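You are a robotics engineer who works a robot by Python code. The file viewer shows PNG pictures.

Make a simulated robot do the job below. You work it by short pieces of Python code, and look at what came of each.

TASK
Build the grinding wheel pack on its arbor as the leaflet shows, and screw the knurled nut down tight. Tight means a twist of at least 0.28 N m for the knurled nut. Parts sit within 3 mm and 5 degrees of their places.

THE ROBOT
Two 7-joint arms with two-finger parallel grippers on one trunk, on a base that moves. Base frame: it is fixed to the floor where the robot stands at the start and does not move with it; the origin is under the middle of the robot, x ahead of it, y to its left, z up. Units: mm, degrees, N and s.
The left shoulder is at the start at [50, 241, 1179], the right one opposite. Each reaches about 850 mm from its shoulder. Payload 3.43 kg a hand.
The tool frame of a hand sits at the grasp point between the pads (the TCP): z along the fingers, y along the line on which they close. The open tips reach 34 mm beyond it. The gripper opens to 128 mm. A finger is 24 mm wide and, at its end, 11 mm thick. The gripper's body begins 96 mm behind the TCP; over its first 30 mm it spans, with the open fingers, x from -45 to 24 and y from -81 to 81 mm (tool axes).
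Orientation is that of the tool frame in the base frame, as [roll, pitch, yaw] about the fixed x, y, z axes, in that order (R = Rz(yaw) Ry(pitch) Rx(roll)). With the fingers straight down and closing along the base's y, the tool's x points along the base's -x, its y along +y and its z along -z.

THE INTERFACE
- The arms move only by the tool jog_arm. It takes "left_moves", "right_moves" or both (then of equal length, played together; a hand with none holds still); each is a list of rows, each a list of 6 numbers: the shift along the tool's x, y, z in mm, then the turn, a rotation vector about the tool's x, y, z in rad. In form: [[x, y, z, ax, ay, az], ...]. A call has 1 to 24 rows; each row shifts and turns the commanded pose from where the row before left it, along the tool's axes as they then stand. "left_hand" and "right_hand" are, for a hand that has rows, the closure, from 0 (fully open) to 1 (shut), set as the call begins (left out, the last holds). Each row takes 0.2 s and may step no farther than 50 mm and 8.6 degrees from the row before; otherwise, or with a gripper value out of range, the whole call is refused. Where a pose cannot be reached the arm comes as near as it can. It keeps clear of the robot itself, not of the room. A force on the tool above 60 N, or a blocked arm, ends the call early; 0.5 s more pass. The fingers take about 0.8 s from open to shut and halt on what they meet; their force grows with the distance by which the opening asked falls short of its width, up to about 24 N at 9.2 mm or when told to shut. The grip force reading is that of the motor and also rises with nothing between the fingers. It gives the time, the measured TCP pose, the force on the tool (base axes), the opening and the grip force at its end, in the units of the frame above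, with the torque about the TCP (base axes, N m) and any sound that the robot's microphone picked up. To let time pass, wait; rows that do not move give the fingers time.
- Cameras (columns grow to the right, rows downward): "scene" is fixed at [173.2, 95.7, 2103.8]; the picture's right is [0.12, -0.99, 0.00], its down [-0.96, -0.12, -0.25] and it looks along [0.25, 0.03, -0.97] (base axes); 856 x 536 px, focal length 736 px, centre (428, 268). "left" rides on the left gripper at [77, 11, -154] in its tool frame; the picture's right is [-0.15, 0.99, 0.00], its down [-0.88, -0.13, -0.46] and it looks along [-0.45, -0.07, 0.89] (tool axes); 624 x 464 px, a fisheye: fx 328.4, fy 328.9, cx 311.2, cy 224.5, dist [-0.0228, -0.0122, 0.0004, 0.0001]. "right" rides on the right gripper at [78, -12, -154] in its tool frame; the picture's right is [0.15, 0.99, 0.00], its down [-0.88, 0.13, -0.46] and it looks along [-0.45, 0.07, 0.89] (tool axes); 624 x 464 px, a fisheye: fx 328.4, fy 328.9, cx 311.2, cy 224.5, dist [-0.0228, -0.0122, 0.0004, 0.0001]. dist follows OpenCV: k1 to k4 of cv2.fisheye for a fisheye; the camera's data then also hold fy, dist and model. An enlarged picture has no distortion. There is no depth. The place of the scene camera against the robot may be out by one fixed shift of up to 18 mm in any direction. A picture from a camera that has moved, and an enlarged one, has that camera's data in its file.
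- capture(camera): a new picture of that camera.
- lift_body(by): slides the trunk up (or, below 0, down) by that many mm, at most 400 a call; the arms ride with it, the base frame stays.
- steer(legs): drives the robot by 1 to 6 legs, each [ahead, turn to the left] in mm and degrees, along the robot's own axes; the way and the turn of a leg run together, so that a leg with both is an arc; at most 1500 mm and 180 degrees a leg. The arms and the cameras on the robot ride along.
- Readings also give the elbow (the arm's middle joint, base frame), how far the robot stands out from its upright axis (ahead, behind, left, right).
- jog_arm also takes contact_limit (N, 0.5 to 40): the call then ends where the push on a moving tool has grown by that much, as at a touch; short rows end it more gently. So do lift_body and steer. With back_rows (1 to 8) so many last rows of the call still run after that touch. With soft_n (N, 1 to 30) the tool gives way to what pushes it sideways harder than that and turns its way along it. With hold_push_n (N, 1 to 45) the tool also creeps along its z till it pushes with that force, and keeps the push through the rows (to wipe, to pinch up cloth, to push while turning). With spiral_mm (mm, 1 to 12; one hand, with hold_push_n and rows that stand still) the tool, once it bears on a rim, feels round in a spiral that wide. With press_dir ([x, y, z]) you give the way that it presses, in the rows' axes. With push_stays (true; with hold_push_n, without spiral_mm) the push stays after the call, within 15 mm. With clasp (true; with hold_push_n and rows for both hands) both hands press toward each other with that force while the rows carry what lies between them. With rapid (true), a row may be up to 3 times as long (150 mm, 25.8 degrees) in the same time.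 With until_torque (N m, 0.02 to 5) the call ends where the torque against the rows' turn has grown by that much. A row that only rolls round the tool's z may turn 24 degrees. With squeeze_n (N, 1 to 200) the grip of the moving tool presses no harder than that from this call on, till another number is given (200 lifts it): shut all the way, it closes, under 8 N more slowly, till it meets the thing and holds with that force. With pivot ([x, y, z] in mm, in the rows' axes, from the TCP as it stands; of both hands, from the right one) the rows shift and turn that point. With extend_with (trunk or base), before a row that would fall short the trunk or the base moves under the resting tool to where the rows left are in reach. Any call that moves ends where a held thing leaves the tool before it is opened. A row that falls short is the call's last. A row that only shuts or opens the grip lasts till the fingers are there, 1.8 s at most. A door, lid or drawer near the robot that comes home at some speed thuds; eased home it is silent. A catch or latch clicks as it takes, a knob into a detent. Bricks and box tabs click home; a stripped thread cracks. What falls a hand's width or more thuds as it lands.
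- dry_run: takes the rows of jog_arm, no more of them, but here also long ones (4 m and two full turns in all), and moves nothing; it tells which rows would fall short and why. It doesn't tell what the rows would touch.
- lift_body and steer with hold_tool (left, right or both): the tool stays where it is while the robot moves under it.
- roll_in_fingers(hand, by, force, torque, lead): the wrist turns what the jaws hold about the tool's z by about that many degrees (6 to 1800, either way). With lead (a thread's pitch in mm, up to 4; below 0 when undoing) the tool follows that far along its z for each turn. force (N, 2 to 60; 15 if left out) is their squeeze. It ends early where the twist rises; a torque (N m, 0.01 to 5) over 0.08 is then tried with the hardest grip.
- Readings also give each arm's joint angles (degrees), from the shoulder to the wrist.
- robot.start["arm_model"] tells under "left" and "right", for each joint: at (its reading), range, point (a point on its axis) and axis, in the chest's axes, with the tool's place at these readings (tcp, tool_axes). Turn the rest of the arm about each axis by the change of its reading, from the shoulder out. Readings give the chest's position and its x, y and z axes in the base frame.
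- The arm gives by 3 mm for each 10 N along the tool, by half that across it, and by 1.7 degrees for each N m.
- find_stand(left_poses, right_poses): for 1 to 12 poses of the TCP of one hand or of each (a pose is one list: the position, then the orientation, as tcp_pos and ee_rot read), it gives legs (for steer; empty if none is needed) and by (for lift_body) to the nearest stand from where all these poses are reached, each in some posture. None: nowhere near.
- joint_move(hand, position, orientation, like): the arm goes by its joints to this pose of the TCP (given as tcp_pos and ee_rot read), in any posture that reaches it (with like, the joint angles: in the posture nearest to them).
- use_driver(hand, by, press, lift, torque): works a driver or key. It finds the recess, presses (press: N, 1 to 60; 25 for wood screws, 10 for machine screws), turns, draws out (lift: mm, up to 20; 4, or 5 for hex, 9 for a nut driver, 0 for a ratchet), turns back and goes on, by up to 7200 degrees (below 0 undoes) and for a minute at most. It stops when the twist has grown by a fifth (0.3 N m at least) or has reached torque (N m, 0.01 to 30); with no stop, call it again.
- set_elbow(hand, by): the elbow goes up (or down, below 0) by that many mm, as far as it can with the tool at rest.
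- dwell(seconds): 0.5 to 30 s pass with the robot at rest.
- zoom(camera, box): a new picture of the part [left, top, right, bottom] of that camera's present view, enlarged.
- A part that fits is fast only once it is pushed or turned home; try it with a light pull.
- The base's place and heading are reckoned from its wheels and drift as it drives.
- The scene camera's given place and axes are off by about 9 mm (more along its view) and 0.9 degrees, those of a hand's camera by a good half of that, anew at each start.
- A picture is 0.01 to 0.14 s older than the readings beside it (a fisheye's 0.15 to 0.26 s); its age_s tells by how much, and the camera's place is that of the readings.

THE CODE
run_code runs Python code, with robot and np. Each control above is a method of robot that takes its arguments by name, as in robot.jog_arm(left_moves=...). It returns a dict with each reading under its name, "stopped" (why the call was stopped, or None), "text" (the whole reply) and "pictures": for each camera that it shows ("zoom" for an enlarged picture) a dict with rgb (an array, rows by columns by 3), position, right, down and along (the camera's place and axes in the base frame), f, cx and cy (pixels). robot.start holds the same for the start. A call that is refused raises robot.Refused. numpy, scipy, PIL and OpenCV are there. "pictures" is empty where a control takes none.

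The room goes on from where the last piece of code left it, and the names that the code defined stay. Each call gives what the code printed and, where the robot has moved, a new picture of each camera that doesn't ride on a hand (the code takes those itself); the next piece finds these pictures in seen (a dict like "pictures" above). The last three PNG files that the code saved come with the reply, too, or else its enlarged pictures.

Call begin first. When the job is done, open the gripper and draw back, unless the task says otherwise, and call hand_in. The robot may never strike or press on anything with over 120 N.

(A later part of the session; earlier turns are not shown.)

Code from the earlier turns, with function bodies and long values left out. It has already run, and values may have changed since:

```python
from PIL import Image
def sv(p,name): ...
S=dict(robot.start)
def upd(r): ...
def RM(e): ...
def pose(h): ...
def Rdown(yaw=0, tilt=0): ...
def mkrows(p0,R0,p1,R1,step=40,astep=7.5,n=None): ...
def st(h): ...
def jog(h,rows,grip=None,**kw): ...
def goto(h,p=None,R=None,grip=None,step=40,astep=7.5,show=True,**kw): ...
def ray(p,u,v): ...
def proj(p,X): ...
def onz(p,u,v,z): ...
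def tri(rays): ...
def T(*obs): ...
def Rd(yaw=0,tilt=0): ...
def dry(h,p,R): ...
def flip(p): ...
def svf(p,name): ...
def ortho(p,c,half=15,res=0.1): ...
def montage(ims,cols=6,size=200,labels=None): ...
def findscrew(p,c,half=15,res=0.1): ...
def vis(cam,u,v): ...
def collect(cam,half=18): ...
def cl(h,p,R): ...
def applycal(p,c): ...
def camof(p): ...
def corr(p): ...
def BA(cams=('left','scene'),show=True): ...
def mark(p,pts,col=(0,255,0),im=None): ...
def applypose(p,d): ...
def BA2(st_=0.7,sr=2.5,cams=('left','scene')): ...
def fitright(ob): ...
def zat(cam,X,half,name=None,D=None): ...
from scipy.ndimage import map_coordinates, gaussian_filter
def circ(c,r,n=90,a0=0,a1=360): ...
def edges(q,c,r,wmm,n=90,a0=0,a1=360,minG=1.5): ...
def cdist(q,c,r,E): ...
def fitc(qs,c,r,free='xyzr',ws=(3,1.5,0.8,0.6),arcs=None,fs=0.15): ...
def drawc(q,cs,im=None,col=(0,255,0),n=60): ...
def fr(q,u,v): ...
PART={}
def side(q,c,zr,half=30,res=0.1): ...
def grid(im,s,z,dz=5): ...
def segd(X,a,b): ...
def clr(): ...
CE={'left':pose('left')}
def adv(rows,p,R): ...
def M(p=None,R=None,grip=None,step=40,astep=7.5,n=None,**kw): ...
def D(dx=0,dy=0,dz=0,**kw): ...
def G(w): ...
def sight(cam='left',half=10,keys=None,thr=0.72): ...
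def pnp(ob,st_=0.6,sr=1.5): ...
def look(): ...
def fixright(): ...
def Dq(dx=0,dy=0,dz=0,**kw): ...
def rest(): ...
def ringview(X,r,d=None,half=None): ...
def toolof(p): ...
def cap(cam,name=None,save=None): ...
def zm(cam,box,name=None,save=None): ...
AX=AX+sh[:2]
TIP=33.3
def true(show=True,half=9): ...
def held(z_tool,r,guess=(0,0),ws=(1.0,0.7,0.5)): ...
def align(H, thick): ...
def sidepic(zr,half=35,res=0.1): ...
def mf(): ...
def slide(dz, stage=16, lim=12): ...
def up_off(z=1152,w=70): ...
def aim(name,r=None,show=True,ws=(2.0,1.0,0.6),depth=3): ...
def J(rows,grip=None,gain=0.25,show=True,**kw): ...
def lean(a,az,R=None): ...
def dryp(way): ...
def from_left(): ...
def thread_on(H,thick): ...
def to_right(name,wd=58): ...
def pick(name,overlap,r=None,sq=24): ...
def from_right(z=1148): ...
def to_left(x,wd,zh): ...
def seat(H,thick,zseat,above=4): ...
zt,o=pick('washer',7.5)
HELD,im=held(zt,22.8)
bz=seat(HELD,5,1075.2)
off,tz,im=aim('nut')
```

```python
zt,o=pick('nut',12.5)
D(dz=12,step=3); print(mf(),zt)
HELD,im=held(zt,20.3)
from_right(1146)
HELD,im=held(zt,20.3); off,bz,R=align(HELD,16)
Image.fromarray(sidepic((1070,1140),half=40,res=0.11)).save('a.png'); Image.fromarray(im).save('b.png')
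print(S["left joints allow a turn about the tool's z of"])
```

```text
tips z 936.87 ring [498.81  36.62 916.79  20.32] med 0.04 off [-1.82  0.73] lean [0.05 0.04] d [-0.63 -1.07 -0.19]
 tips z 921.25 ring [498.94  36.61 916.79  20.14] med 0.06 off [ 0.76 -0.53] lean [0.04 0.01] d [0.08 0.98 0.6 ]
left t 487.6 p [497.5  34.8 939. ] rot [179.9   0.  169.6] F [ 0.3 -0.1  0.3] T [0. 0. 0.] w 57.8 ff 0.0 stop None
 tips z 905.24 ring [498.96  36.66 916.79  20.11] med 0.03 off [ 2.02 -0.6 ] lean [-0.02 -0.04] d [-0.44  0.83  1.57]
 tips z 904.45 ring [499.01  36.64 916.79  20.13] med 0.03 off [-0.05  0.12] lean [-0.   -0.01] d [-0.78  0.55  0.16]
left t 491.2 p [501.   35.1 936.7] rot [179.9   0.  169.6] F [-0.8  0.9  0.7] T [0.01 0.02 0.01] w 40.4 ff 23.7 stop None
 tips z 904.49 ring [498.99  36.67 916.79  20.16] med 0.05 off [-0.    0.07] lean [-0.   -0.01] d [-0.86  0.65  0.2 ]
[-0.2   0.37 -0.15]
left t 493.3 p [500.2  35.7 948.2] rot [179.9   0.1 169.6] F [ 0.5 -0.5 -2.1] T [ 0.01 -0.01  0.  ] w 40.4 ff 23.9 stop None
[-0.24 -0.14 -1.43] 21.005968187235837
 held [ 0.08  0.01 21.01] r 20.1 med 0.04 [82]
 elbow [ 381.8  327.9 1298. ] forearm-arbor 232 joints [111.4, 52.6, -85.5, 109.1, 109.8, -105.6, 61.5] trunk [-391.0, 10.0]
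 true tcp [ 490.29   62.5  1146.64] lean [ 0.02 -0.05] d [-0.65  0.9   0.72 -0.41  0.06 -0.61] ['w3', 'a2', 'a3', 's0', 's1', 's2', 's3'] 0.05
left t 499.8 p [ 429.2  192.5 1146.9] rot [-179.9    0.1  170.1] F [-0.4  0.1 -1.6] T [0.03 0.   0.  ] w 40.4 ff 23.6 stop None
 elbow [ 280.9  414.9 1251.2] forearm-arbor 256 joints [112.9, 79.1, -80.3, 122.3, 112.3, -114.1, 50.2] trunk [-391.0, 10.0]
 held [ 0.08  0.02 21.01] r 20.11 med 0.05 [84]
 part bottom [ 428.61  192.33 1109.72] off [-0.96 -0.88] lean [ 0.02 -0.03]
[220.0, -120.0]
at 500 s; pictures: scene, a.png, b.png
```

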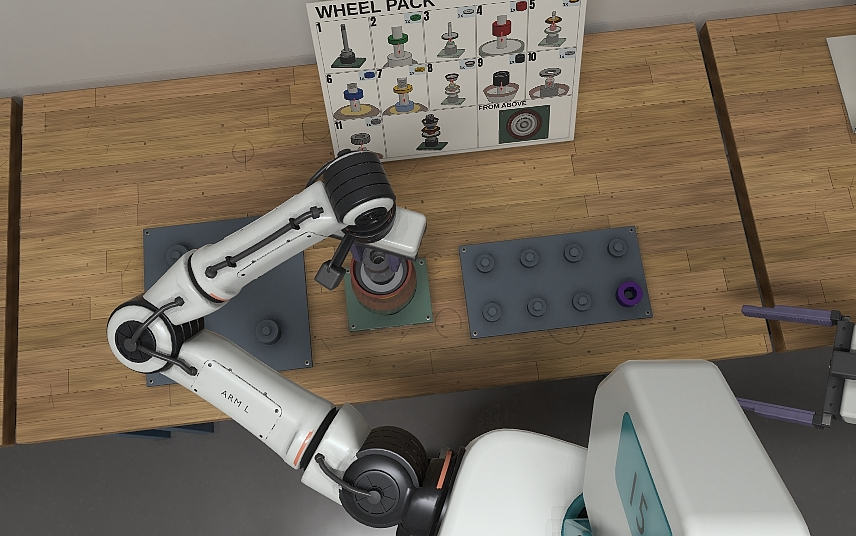

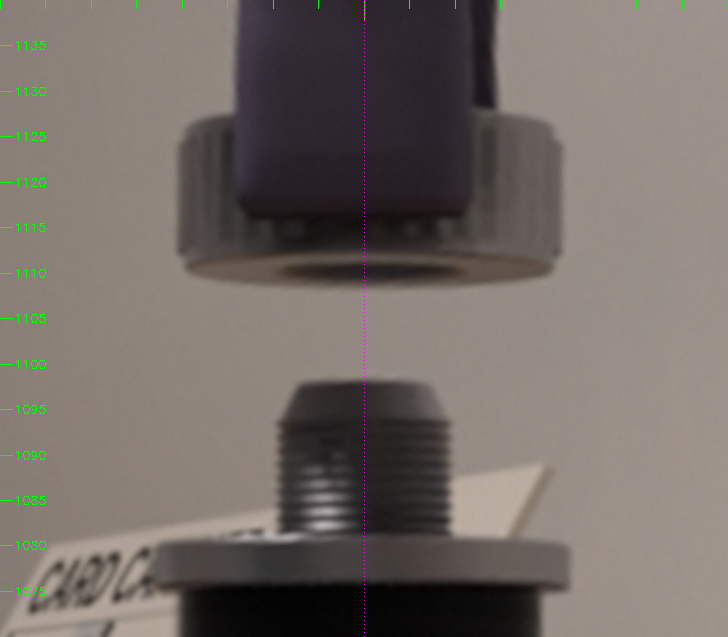

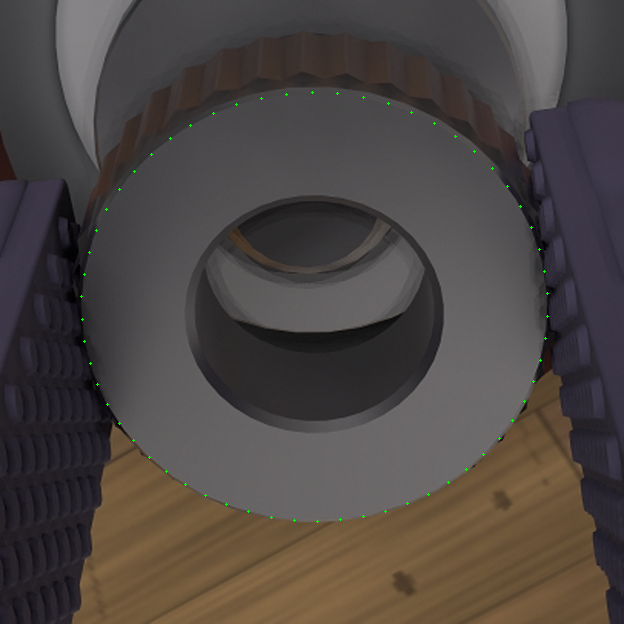

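```python
off,bz,R=align(HELD,16)
D(off[0],off[1],1101-bz,step=3,show=False); rest(); off,bz,R=align(HELD,16)
if np.linalg.norm(off)>1.0: D(off[0],off[1],0,show=False); rest(); off,bz,R=align(HELD,16)
r=D(off[0]*0.5,off[1]*0.5,-14,step=0.8,contact_limit=4); print(mf()); off,bz,R=align(HELD,16)
Image.fromarray(sidepic((1070,1125),half=40,res=0.1)).save('a.png')
```

```text
part bottom [ 428.61  192.33 1109.72] off [-0.96 -0.88] lean [ 0.02 -0.03]
 part bottom [ 427.22  190.17 1100.44] off [0.43 1.28] lean [-0.   -0.04]
 part bottom [ 428.18  192.01 1100.99] off [-0.53 -0.57] lean [-0.01 -0.03]
left t 506.6 p [ 429.2  189.6 1123.1] rot [180.    0.1 170.1] F [ 1.  -1.   1.4] T [ 0.06  0.01 -0.02] w 40.4 ff 23.7 stop None
[ 1.07 -1.53  1.14]
 part bottom [ 427.79  191.42 1085.44] off [-0.14  0.03] lean [0.07 0.01]
at 507 s; pictures: scene, a.png
```

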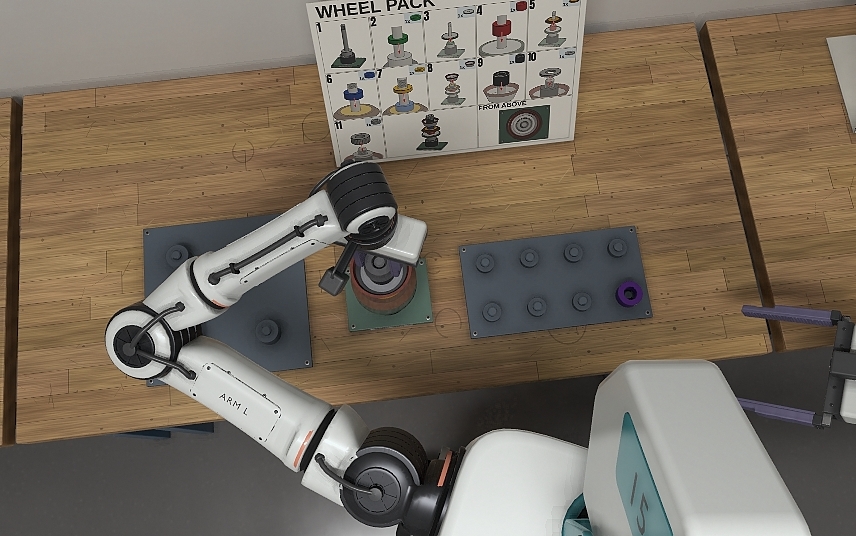

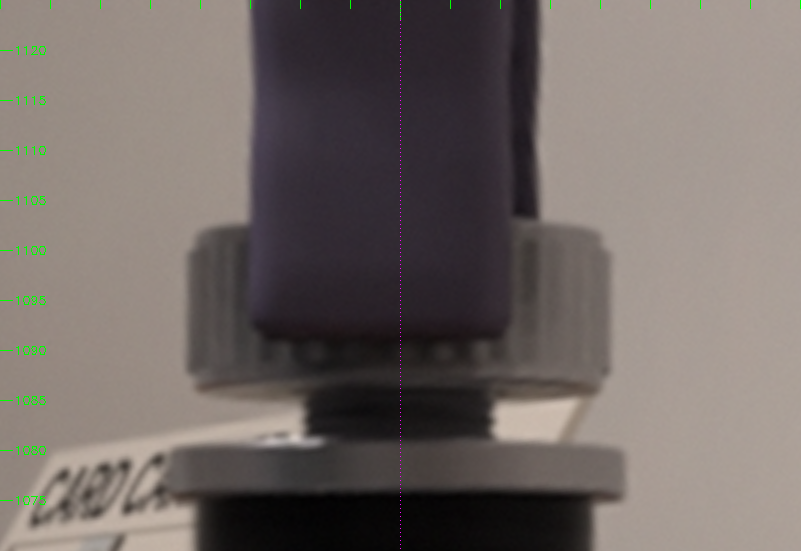

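```python
rows=[[0,0,0,0,0,np.radians(10)]]*18
r=J(rows,hold_push_n=4,until_torque=0.15); print(mf()); off,bz,R=align(HELD,16); clr()
print(S["left joints allow a turn about the tool's z of"])
Image.fromarray(sidepic((1070,1125),half=40,res=0.1)).save('a.png')
```

```text
left t 511.1 p [ 428.2  190.2 1120.8] rot [179.8   0.1 -10.4] F [ 0.9 -0.1  3.1] T [-0.03  0.04  0.06] w 40.4 ff 23.8 stop None
[0.85 0.83 3.03]
 part bottom [ 427.54  191.21 1084.42] off [0.11 0.24] lean [-0.12 -0.02]
 elbow [ 277.8  419.8 1234.7] forearm-arbor 236 joints [96.4, 80.5, -67.1, 125.1, 108.8, -112.9, -130.0] trunk [-391.0, 10.0]
[40.0, -300.0]
at 512 s; pictures: scene, a.png
```

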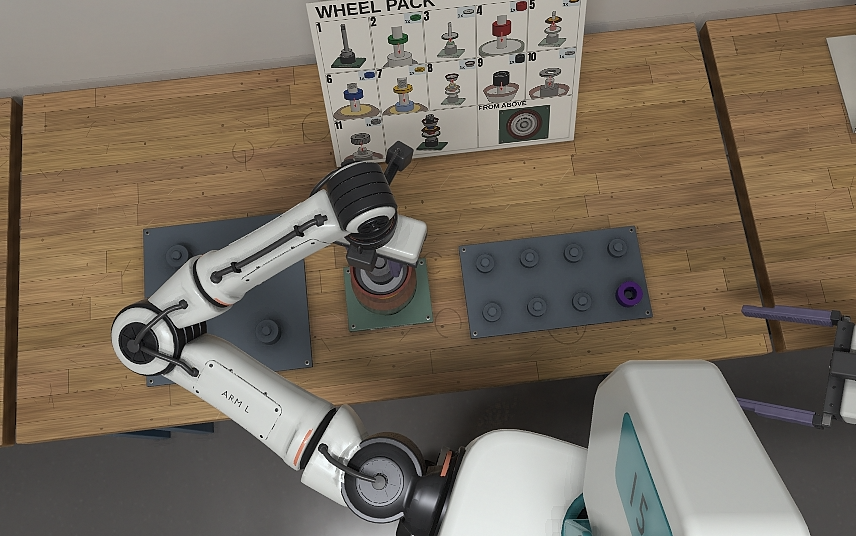

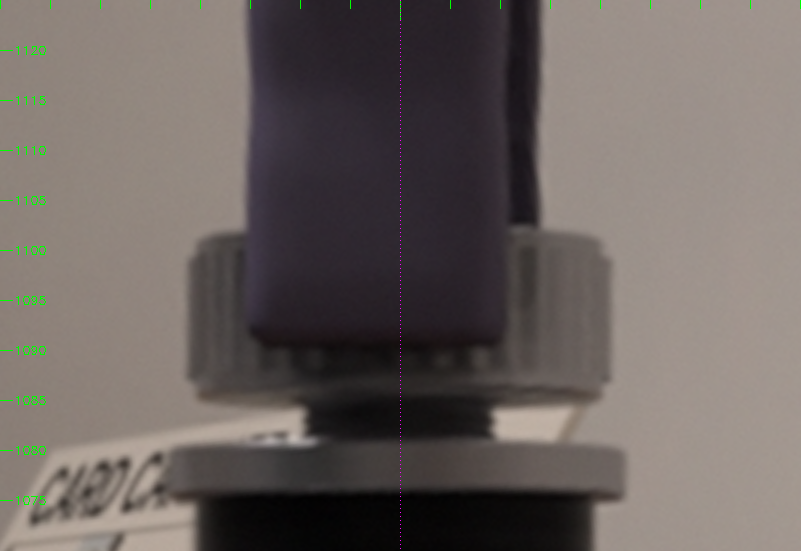

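```python
r=upd(robot.roll_in_fingers(hand='left',by=720,force=20,lead=1.5)); print(r['text'])
CE['left']=pose('left'); rest(); true()
Image.fromarray(sidepic((1070,1125),half=40,res=0.1)).save('a.png')
```

```text
clock: 574.0
left_tcp_pos: [428.6, 191.9, 1118.0]
left_ee_rot: [179.8, -0.1, -53.9]
left_ft_force: [0.4, 0.5, -0.4]
left_mean force: [0.06, -0.05, -0.2]
left_wrist_torque: [0.02, -0.01, 0.01]
left_grip_width: 61.3
left_finger_force: 0.1
left_joint angles: [70.6, 79.5, -42.4, 126.8, 105.2, -114.6, -173.0]
left_elbow: [280.3, 420.5, 1225.3]
right_tcp_pos: [372.7, -368.9, 1016.2]
right_ee_rot: [-180.0, 54.8, -100.0]
right_ft_force: [-0.3, 0.0, 0.4]
right_mean force: [-0.01, -0.11, -0.04]
right_wrist_torque: [-0.02, -0.02, 0.01]
right_grip_width: 128.0
right_finger_force: 0.1
right_joint angles: [46.0, 78.8, -56.4, 112.3, 132.1, -62.1, -76.8]
right_elbow: [51.8, -641.0, 1186.3]
trunk travel left (down, up): [-399.0, 2.0]
robot x, y, heading: [52.2, -90.1, -11.9]
stands out: [455.0, 280.0, 611.0, 607.0]
chest position: [51.4, -88.4, 1232.2]
chest axes: [[0.9793, -0.2025, 0.0], [0.2025, 0.9793, 0.0], [0.0, 0.0, 1.0]]
fingers rolled: 416.0
strokes: 9
 true tcp [ 427.18  191.21 1120.51] lean [-0.05 -0.14] d [-0.52  0.78 -0.7   0.36  0.21  0.67] ['w0', 'w3', 'a2', 'a3', 's0'] 0.04
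at 574 s; pictures: scene, a.png
```

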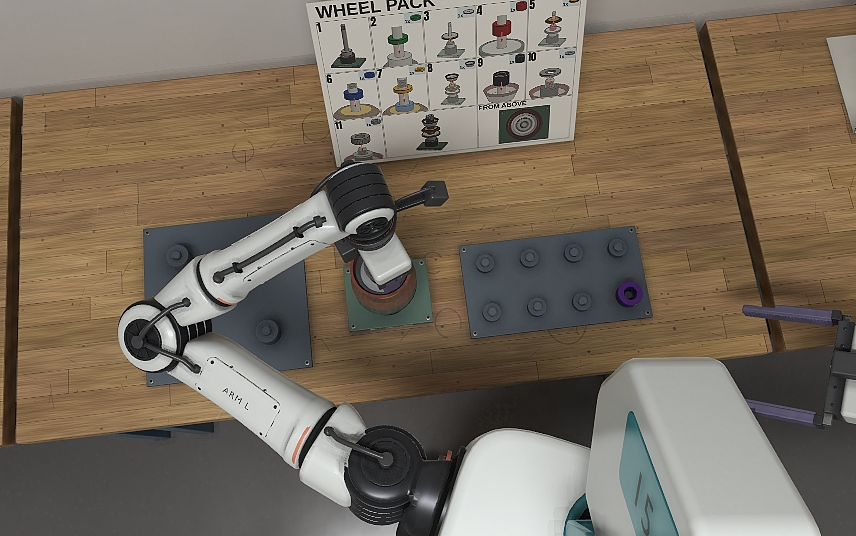

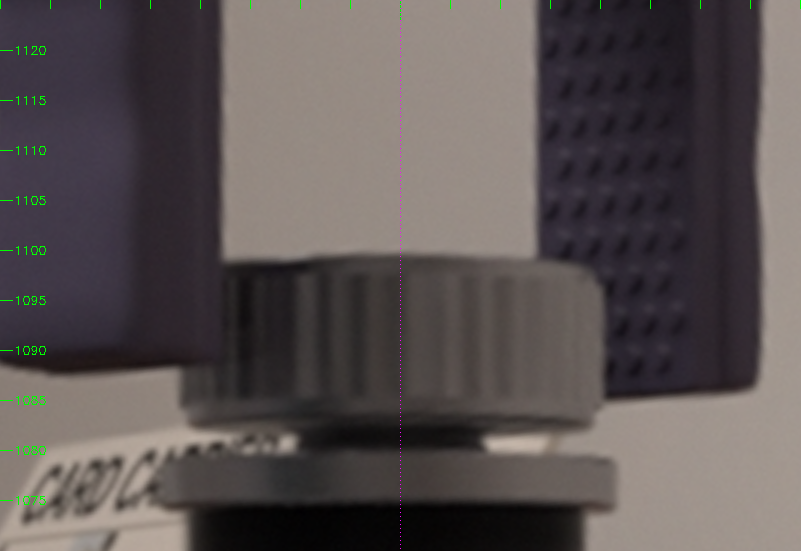

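```python
fixright()
def back(deg):
    n=int(np.ceil(deg/20)); J([[0,0,0,0,0,-np.radians(deg/n)]]*n,show=False,gain=0.25)
def nutz():
    q=corr(zat('right',[AX[0],AX[1],1090],30)); im,s,z=side(q,AX,(1070,1110),30,0.08); return grid(im,s,z)
def center(ztips):
    rest(); t,R,d=true(); g=t+R[:,2]*28; off=AX-g[:2]; dz=ztips+TIP-t[2]
    if np.linalg.norm(off)>0.8 or abs(dz)>0.9:
        D(off[0],off[1],dz,show=False); rest(); t,R,d=true()
def stroke(deg,per=8,tq=0.12):
    J([[0]*6]*3,grip=1,squeeze_n=24,gain=0,show=False); J([[0]*6]*2,gain=0,show=False); F=mf(); print(' gripped',F,S['left_grip_width'],S['left_wrist_torque'])
    n=int(round(deg/per)); r=J([[0,0,1.5*per/360,0,0,np.radians(per)]]*n,until_torque=tq); print(' F',mf(),S['left_wrist_torque'],'j7',S['left_joint angles'][6]); return r
def release(): J([[0]*6]*4,grip=G(54),gain=0,show=False)
back(230); clr()
center(1086.3)
r=stroke(192); release()
Image.fromarray(nutz()).save('a.png')
```

```text
['a2', 'a3', 's0', 's2', 's3']
[-0.12  0.37  6.27  5.69  1.39  0.07] [-0.03  0.   -0.02 -0.01  0.06 -0.02  0.02 -0.01 -0.03  0.03]
 elbow [ 276.9  420.4 1227.3] forearm-arbor 232 joints [75.9, 80.1, -48.3, 126.7, 105.6, -113.7, 56.8] trunk [-404.0, -3.0]
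 true tcp [ 427.24  192.28 1116.92] lean [-0.12  0.08] d [-0.72  0.62  1.67  0.78  1.79 -1.59] ['w2', 'w3', 'a0', 'a1', 'a3', 's0', 's2', 's3'] 0.06
 true tcp [ 428.25  192.42 1119.93] lean [-0.1   0.07] d [0.08 0.09 0.18 2.18 1.17 1.11] ['w2', 'w3', 'a0', 'a1', 'a3', 's0', 's2', 's3'] 0.06
 gripped [ 0.26 -2.69  0.1 ] 40.1 [0.01, -0.02, 0.03]
left t 587.1 p [ 428.2  191.2 1119. ] rot [180.    0.4 -16. ] F [-2.2 -2.8 -0.8] T [-0.13 -0.01  0.04] w 39.9 ff 23.9 stop None
 F [-1.77 -3.27 -0.13] [-0.16, -0.01, -0.02] j7 -135.1
at 589 s; pictures: scene, a.png
```

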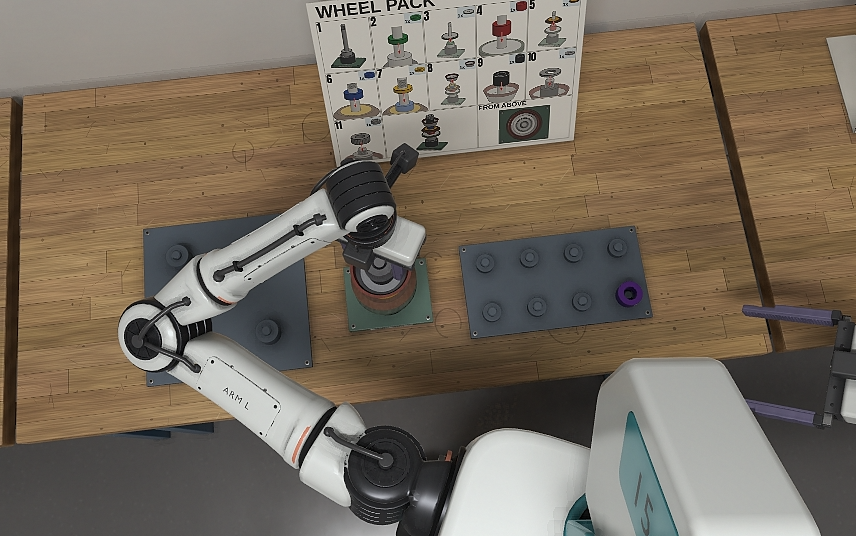

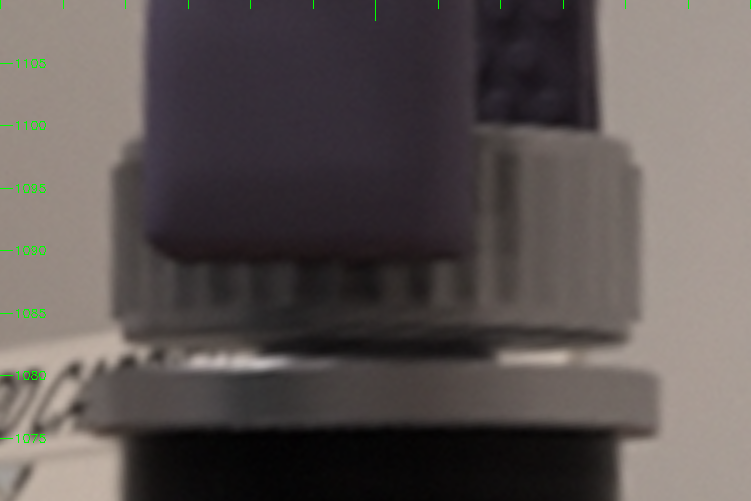

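```python
back(192); center(1085.3)
r=stroke(192); release()
Image.fromarray(nutz()).save('a.png')
if not r['stopped']:
    back(192); center(1084.6)
    r=stroke(144,per=6); release()
    Image.fromarray(nutz()).save('b.png')
```

```text
true tcp [ 427.42  191.47 1120.3 ] lean [ 0.01 -0.12] d [-0.14  0.41 -1.4  -0.25 -0.34  2.23] ['w2', 'w3', 'a0', 'a1', 'a3', 's0', 's2', 's3'] 0.07
 true tcp [ 427.36  191.88 1118.65] lean [ 0.   -0.12] d [-1.19  1.28  0.6   0.47  2.89 -0.06] ['w2', 'w3', 'a0', 'a1', 'a3', 's0', 's2', 's3'] 0.06
 gripped [ 0.66 -2.98 -0.23] 40.2 [-0.28, -0.04, 0.0]
left t 600.9 p [ 429.4  190.9 1117.8] rot [179.9   0.  -15.7] F [-1.8 -0.5  0.1] T [-0.07  0.01 -0.01] w 40.1 ff 23.3 stop None
 F [-0.84 -0.74  0.  ] [-0.11, -0.01, -0.05] j7 -134.5
 true tcp [ 428.18  191.53 1118.67] lean [-0.12 -0.05] d [-0.32 -0.44 -0.28  0.62 -1.26  0.29] ['w2', 'w3', 'a0', 'a1', 'a3', 's0', 's2', 's3'] 0.05
 gripped [-0.3  -0.13 -0.08] 40.2 [0.28, -0.06, 0.02]
left t 613.7 p [ 428.   190.9 1118.1] rot [-179.9    0.    32.2] F [-3.2 -0.7  0.4] T [-0.01  0.04  0.  ] w 40.2 ff 23.5 stop None
 F [-2.99 -0.48  0.08] [0.0, -0.01, -0.01] j7 -86.7
at 615 s; pictures: scene, a.png, b.png
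```

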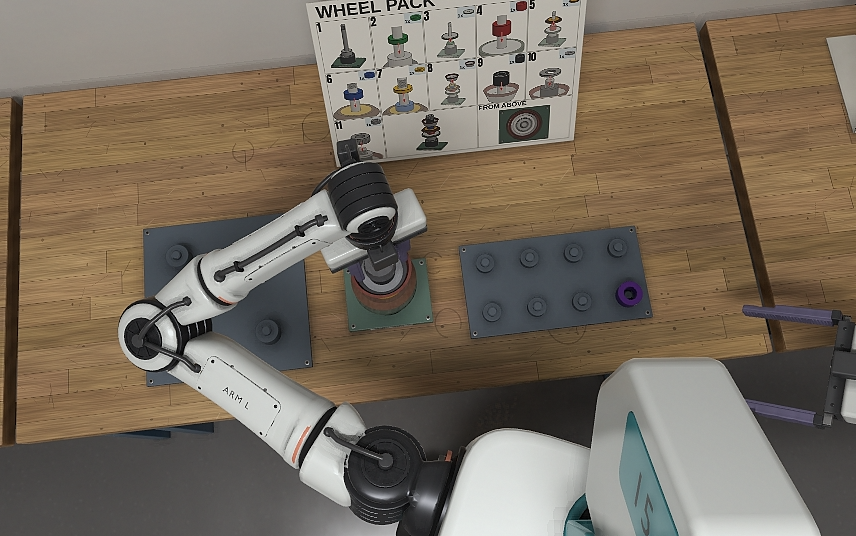

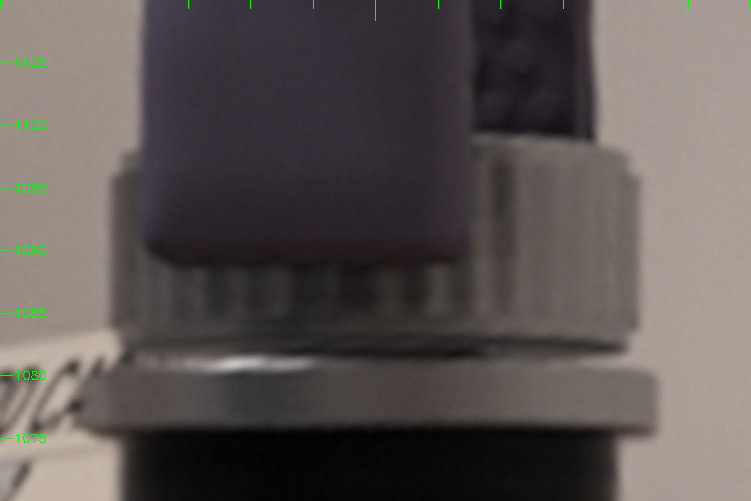

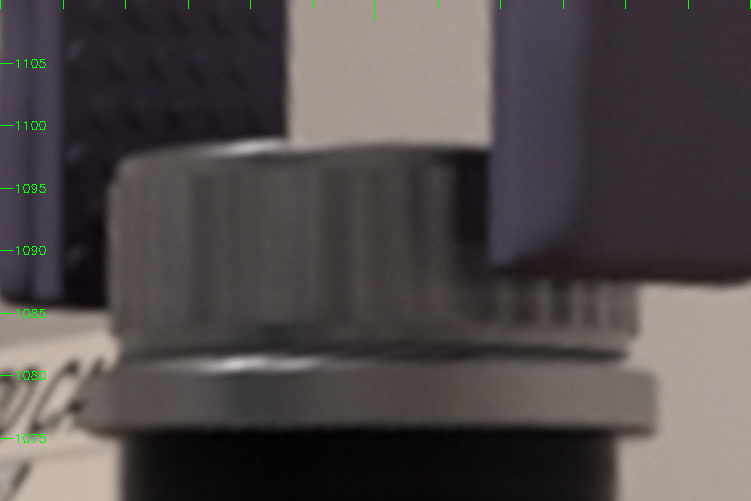

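```python
back(160); center(1084.0)
r=stroke(96,per=4)
if not r['stopped']:
    r=J([[0,0,1.5*4/360,0,0,np.radians(4)]]*24,until_torque=0.12); print(mf(),S['left_wrist_torque'],S['left_joint angles'][6])
Image.fromarray(nutz()).save('a.png')
```

```text
true tcp [ 427.08  192.41 1118.45] lean [-0.27 -0.27] d [-1.28  0.85  0.34  0.46  0.28  1.62] ['w0', 'w2', 'w3', 'a0', 'a3', 's0', 's1', 's2', 's3'] 0.05
 true tcp [ 428.13  191.43 1117.36] lean [-0.27 -0.29] d [0.3  0.53 0.18 1.56 0.07 0.03] ['w0', 'w2', 'w3', 'a0', 'a3', 's0', 's1', 's2', 's3'] 0.06
 gripped [-0.33  2.68 -0.04] 39.8 [-0.08, 0.01, -0.01]
left t 626.3 p [ 428.9  191.7 1117. ] rot [-179.7   -0.2   96.5] F [-0.3  0.7 -0.2] T [-0.01 -0.15  0.08] w 39.4 ff 24.5 stop None
 F [-0.33  0.01  0.14] [0.03, 0.18, 0.01] j7 -22.7
left t 631.9 p [ 428.2  192.1 1117.4] rot [-179.9    0.5    0.5] F [-4.  -2.3 -0.2] T [ 0.24 -0.01  0.07] w 39.2 ff 23.5 stop None
[-3.18 -1.59  0.12] [0.21, -0.02, 0.05] -118.4
at 632 s; pictures: scene, a.png
```

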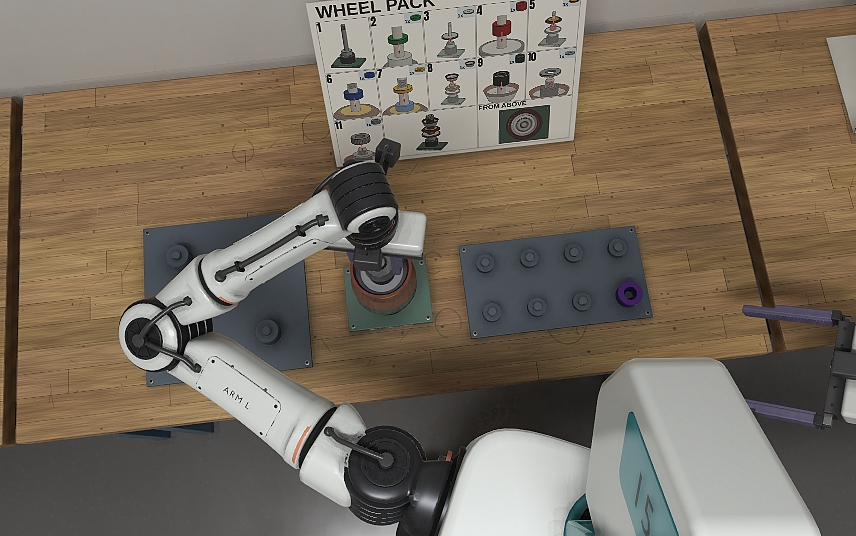

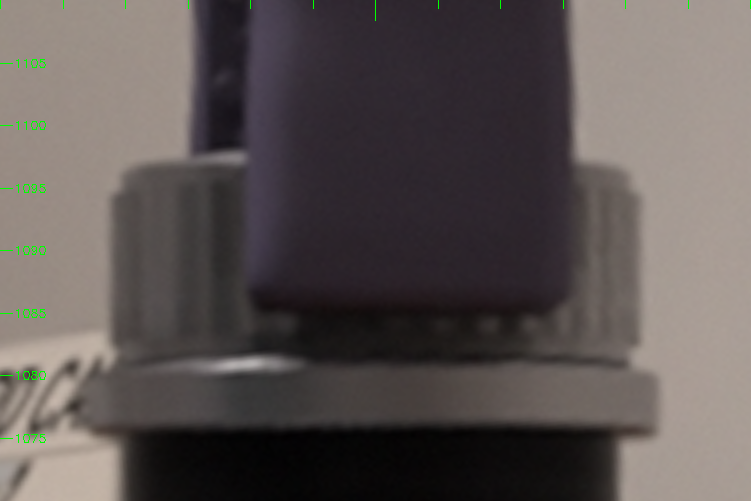

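```python
release(); back(170); center(1083.5)
r=stroke(48,per=2,tq=0.18)
for i in range(3):
    if r['stopped']: break
    r=J([[0,0,0,0,0,np.radians(2)]]*24,until_torque=0.18); print(mf(),S['left_wrist_torque'],S['left_joint angles'][6])
    if S['left_wrist_torque'][2]>0.2: break
Image.fromarray(nutz()).save('a.png')
```

```text
true tcp [ 429.83  191.27 1117.22] lean [-0.12 -0.17] d [-0.29  0.53  0.21  1.13 -0.24  2.26] ['w2', 'w3', 'a0', 'a1', 'a3', 's0', 's2', 's3'] 0.07
 true tcp [ 426.76  191.8  1116.17] lean [-0.13 -0.18] d [-0.39  0.27  0.11 -1.19  1.35 -0.13] ['w2', 'w3', 'a0', 'a1', 'a3', 's0', 's2', 's3'] 0.04
 gripped [-0.23  0.26  0.36] 40.3 [-0.27, 0.04, -0.01]
left t 644.8 p [ 428.   191.8 1114.8] rot [-179.7   -0.4  122.5] F [-0.1  3.7 -0.6] T [-0.02  0.06  0.05] w 40.3 ff 23.8 stop None
 F [-0.6   2.53  0.17] [-0.05, 0.01, 0.05] j7 3.2
left t 650.0 p [ 428.5  192.  1114.7] rot [-179.9   -0.1   93.1] F [-0.5  0.9  0.7] T [-0.02  0.06 -0.08] w 40.3 ff 24.5 stop stopped in row 16 (left hand): the torque grew by the amount asked; the commanded pose is now the measured one
  >> ['stopped in row 16 (left hand): the torque grew by the amount asked; the commanded pose is now the measured one']
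[0.16 0.63 0.25] [-0.01, -0.02, -0.05] -26.1
at 651 s; pictures: scene, a.png
```

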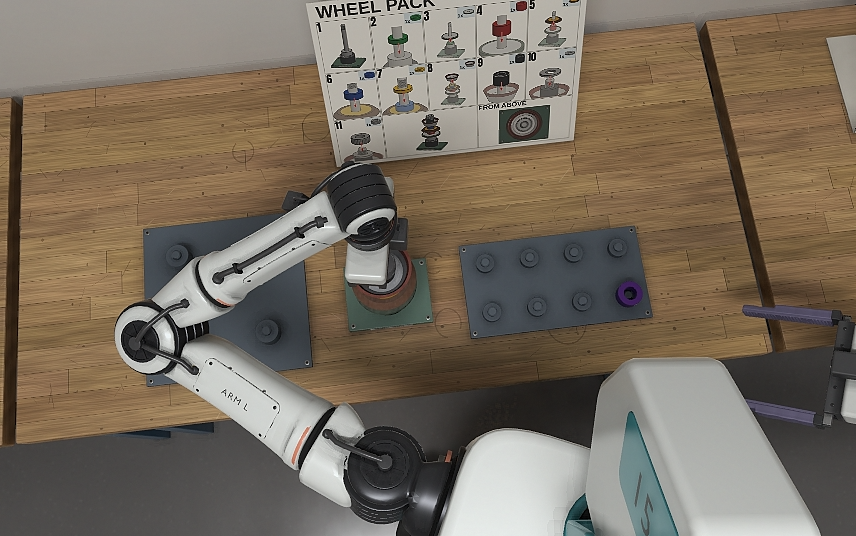

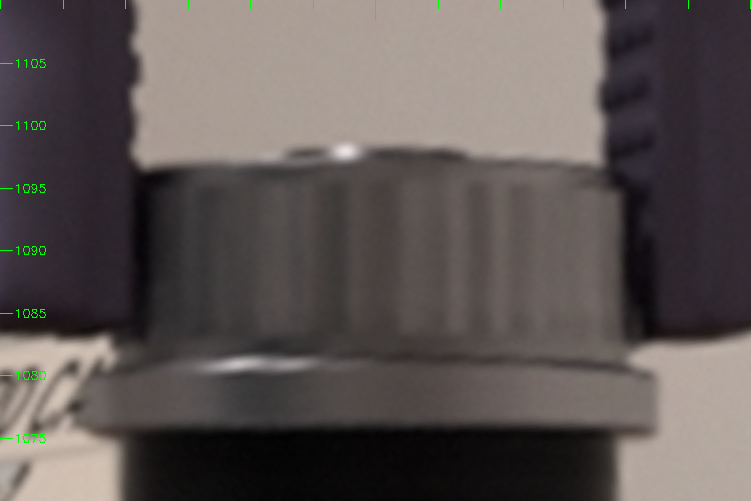

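```python
def tq(n=3):
    v=[]
    for i in range(n): rest(); v.append(S['left_wrist_torque'][2])
    return float(np.mean(v))
for i in range(16):
    r=J([[0,0,0,0,0,np.radians(0.75)]]*2,show=False,gain=0)
    T_=tq(); print(i,'yaw',S['left_ee_rot'][2],'Tz',round(T_,3),'F',S['left_mean force'],'w',S['left_grip_width'])
    if T_>0.40 or r['stopped']: break
Image.fromarray(nutz()).save('a.png')
```

```text
0 yaw 91.8 Tz 0.077 F [-1.55, -1.1, -9.66] w 40.3
1 yaw 90.5 Tz 0.067 F [-1.81, -1.06, -9.98] w 40.3
2 yaw 88.9 Tz 0.093 F [-1.43, -1.5, -9.43] w 40.3
3 yaw 87.4 Tz 0.103 F [2.09, -0.5, -9.15] w 40.3
4 yaw 85.9 Tz 0.113 F [2.18, -0.54, -8.58] w 40.3
5 yaw 84.4 Tz 0.053 F [2.59, -0.1, -5.78] w 40.3
6 yaw 82.9 Tz 0.077 F [1.84, 2.07, -5.52] w 40.3
7 yaw 81.3 Tz 0.1 F [2.46, 2.04, -8.06] w 40.3
8 yaw 79.9 Tz 0.08 F [2.33, 1.91, -8.25] w 40.3
9 yaw 78.3 Tz 0.11 F [1.93, 2.14, -7.96] w 40.3
10 yaw 77.1 Tz 0.12 F [2.1, 2.21, -8.29] w 40.0
11 yaw 75.6 Tz 0.09 F [2.06, 2.23, -5.55] w 40.0
12 yaw 73.9 Tz 0.073 F [-1.65, 2.36, -9.28] w 40.0
13 yaw 72.7 Tz 0.077 F [2.46, -0.18, -5.85] w 40.0
14 yaw 71.1 Tz 0.083 F [1.96, -0.93, -9.21] w 40.0
15 yaw 69.4 Tz 0.093 F [1.98, -0.52, -8.58] w 40.0
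at 685 s; pictures: scene, a.png
```

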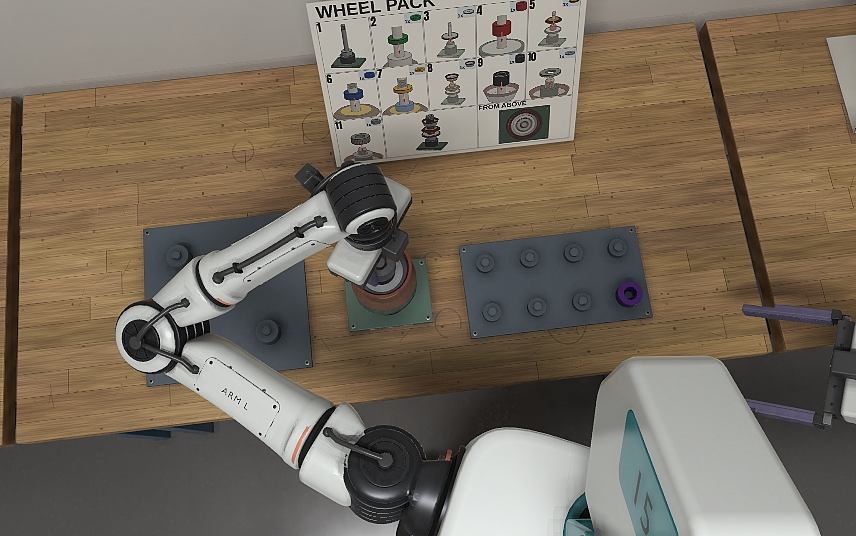

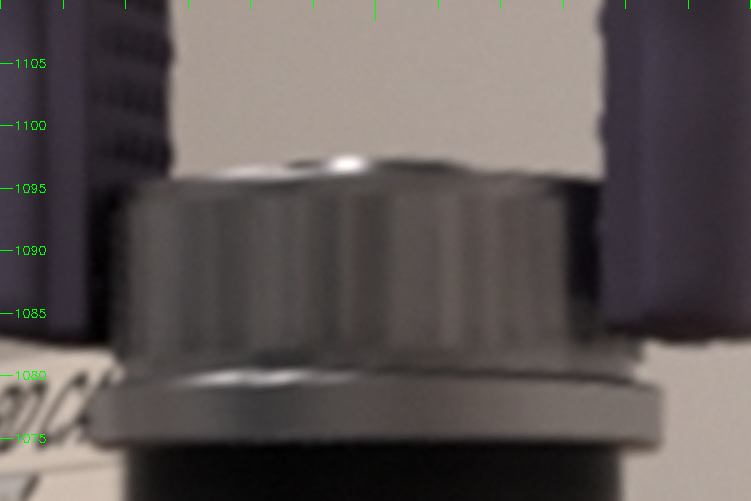

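```python
D(dz=-2.0,show=False); print(mf())
def topview():
    t,R,d=true(show=False); q=ringview([AX[0],AX[1],1096],30,d,half=34); return ortho(q,[AX[0],AX[1],1095],half=30,res=0.12)[0]
def wheels():
    q=corr(zat('right',[AX[0],AX[1],1020],70)); return side(q,AX,(955,1075),55,0.2)[0]
A0=topview(); W0=wheels()
for i in range(5):
    r=J([[0,0,0,0,0,np.radians(1)]]*4,show=False,gain=0,until_torque=0.3); e=S['left_wrist_torque'][2]
    T_=tq(2); print(i,'yaw',S['left_ee_rot'][2],'end',e,'Tz',round(T_,3),'F',S['left_mean force'],'w',S['left_grip_width'],r['stopped'])
    if T_>0.40 or r['stopped']: break
A1=topview(); W1=wheels()
Image.fromarray(np.hstack([A0,A1])).save('a.png'); Image.fromarray(np.clip(np.hstack([W0,W1])*1.6,0,255).astype(np.uint8)).save('b.png')
```

```text
[2.68 0.36 0.43]
0 yaw 65.6 end 0.19 Tz 0.14 F [2.82, -0.23, 0.15] w 40.0 None
1 yaw 61.4 end 0.22 Tz 0.115 F [2.67, 0.18, 0.13] w 40.0 None
2 yaw 57.6 end 0.17 Tz 0.045 F [-0.82, 0.1, -0.15] w 40.0 None
3 yaw 53.4 end 0.19 Tz 0.105 F [2.2, -0.28, 0.09] w 40.4 None
4 yaw 49.4 end 0.18 Tz 0.055 F [2.63, 0.17, -0.27] w 40.1 None
at 699 s; pictures: scene, a.png, b.png
```

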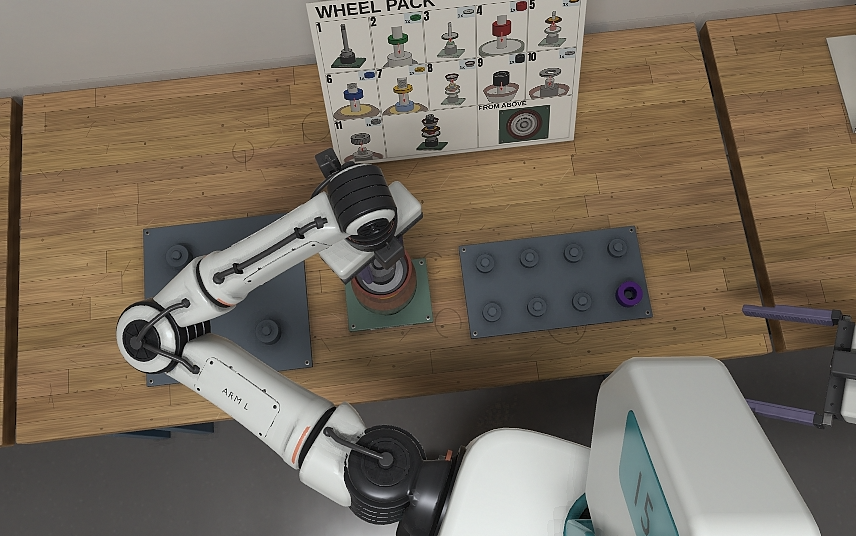

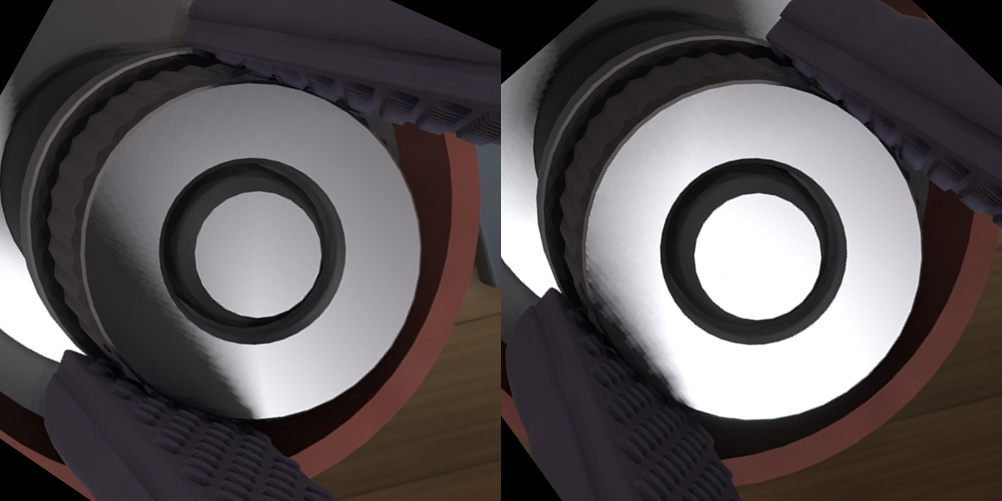

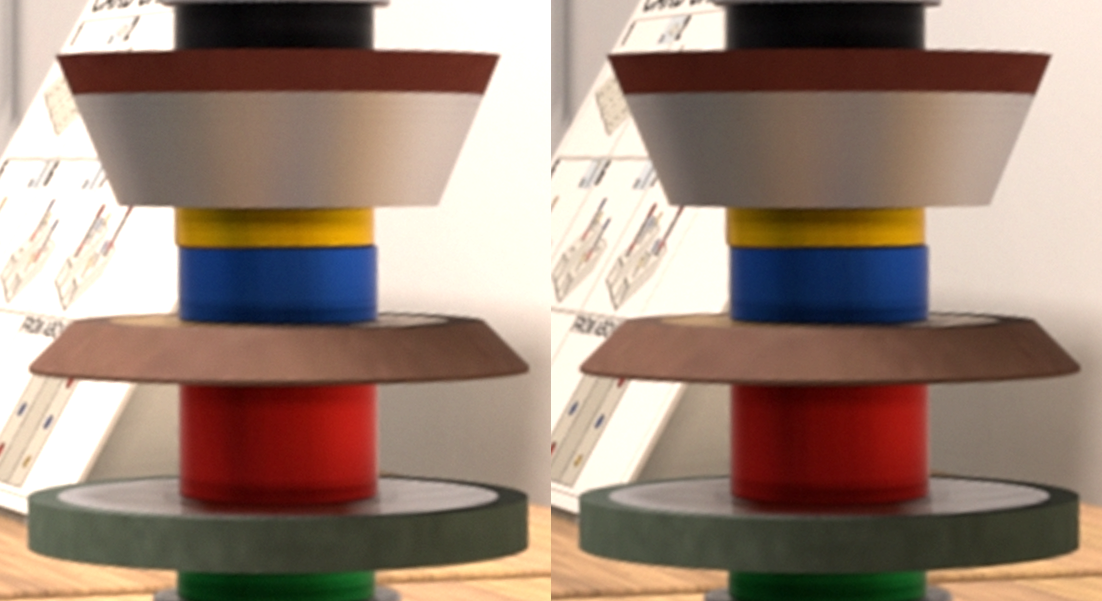

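```python
def knurl():
    return zm('left',[270,150,350,230])['rgb'][:330]
ims=[knurl()]
for i in range(3):
    r=J([[0,0,0,0,0,np.radians(1)]]*3,show=False,gain=0,until_torque=0.3); e=S['left_wrist_torque'][2]
    T_=tq(2); print(i,'yaw',S['left_ee_rot'][2],'end',e,'Tz',round(T_,3),'F',S['left_mean force'],'w',S['left_grip_width'],S['left_finger_force'],r['stopped'])
    ims.append(knurl())
M_=np.vstack([np.hstack(ims[:2]),np.hstack(ims[2:])]); M_=(255*(M_/255.)**0.55).astype(np.uint8)
Image.fromarray(M_).save('a.png')
```

```text
0 yaw 46.5 end 0.16 Tz 0.085 F [-0.56, -0.44, -0.29] w 40.0 24.2 None
1 yaw 43.6 end 0.04 Tz 0.06 F [2.81, -1.44, 2.04] w 39.6 24.1 None
2 yaw 40.4 end 0.06 Tz 0.01 F [3.23, -2.07, -0.17] w 39.2 24.4 None
at 705 s; pictures: scene, a.png
```

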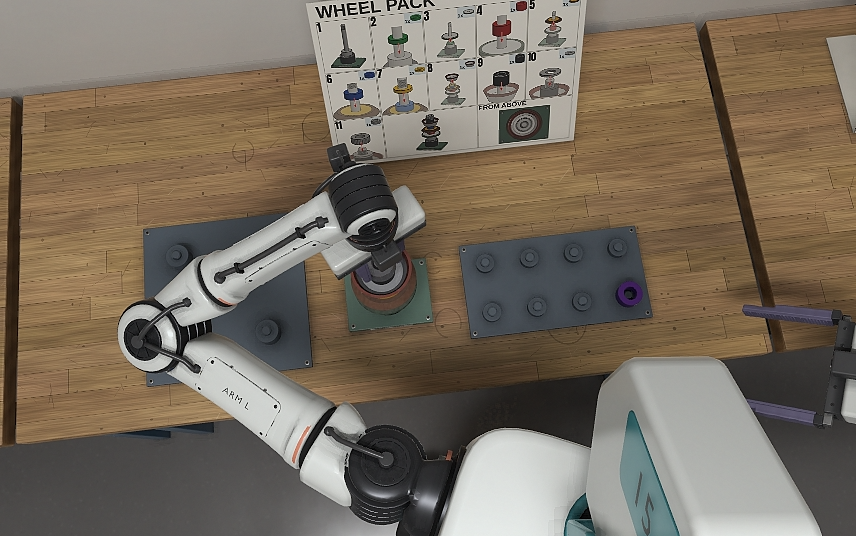

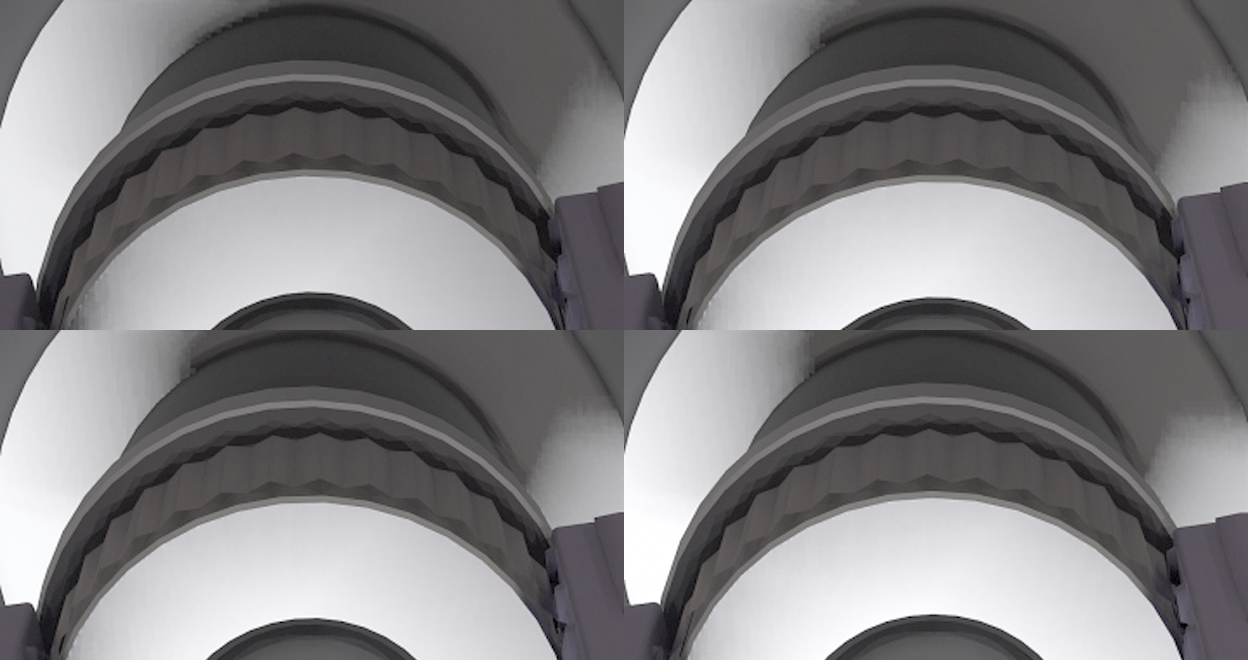

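```python
def phase():
    # knurl phase (degrees, modulo 10) in the tool frame
    p=zm('left',[270,150,350,230]); q=corr(p); t,R=p['tcp']
    rest_=None
    f,m,n=fitc([q],[*(t+R@[0,0,ZN])],20.1,free='xy',ws=(1.5,0.8,0.5))
    c=R.T@(f[:3]-t); a=np.radians(np.arange(-35,35,0.1)); vals=[]
    for dz in np.arange(4,12,1.0):
        X=np.stack([c[0]+20.7*np.cos(a),c[1]+20.7*np.sin(a),np.full_like(a,ZN+dz)],1)@R.T+t
        uv=proj(q,X); vals.append(map_coordinates(p['rgb'].astype(float).mean(2),[uv[:,1],uv[:,0]],order=1))
    v=np.mean(vals,0); v=v-gaussian_filter(v,80); z=(v*np.hanning(len(v))*np.exp(36j*a)).sum()
    return round(float(np.degrees(np.angle(z))/36),2),round(float(abs(z)/len(v)),2),p['rgb'][:330]
t,R,d=true(); ZN=t[2]-1096.0; print(ZN)
J([[0]*6]*3,grip=1,squeeze_n=200,gain=0)
ph=phase(); print(ph[:2]); ims=[ph[2]]
for i in range(8):
    r=J([[0,0,0,0,0,np.radians(1)]]*2,show=False,gain=0,until_torque=0.45); e=S['left_wrist_torque'][2]
    T_=tq(2); ph=phase(); ims.append(ph[2])
    print(i,'yaw',S['left_ee_rot'][2],'end',e,'Tz',round(T_,3),'F',S['left_mean force'],'w',S['left_grip_width'],S['left_finger_force'],'phase',ph[:2],r['stopped'])
    if T_>0.40 or r['stopped']: break
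M_=np.vstack([im[60:220] for im in ims]); M_=(255*(M_/255.)**0.55).astype(np.uint8); Image.fromarray(M_).save('a.png')
```

```text
true tcp [ 427.33  191.05 1116.83] lean [-0.09  0.03] d [-1.36 -0.09  0.21 -1.83  0.99  1.41] ['w0', 'w1', 'a1', 'a2', 's1', 's2'] 0.05
20.830049901109987
left t 706.0 p [ 428.4  190.6 1115.7] rot [-179.9    0.    40.4] F [ 4.5 -1.4  0.2] T [0.05 0.06 0.02] w 39.2 ff 24.0 stop None
(-3.07, 0.25)
0 yaw 38.5 end 0.21 Tz 0.07 F [3.15, -1.68, 0.05] w 39.3 23.7 phase (-4.69, 0.24) None
1 yaw 36.7 end 0.34 Tz 0.075 F [1.02, -2.44, -0.04] w 39.3 23.9 phase (-4.61, 0.23) None
2 yaw 34.8 end 0.28 Tz 0.11 F [3.07, -2.47, -0.03] w 39.3 24.1 phase (-4.95, 0.22) None
3 yaw 32.5 end 0.31 Tz 0.095 F [2.24, -2.38, -0.44] w 39.3 24.0 phase (-4.7, 0.23) None
4 yaw 30.5 end 0.36 Tz 0.125 F [3.04, -1.53, 0.09] w 39.3 23.8 phase (4.3, 0.24) None
5 yaw 28.5 end 0.35 Tz 0.065 F [3.51, -2.44, 0.16] w 39.3 24.1 phase (4.84, 0.22) None
6 yaw 26.5 end 0.36 Tz 0.185 F [3.72, -4.61, 0.08] w 39.3 23.8 phase (4.21, 0.21) None
7 yaw 24.7 end 0.38 Tz 0.135 F [2.47, -1.25, 0.04] w 39.3 24.6 phase (4.13, 0.21) None
at 719 s; pictures: scene, a.png
```

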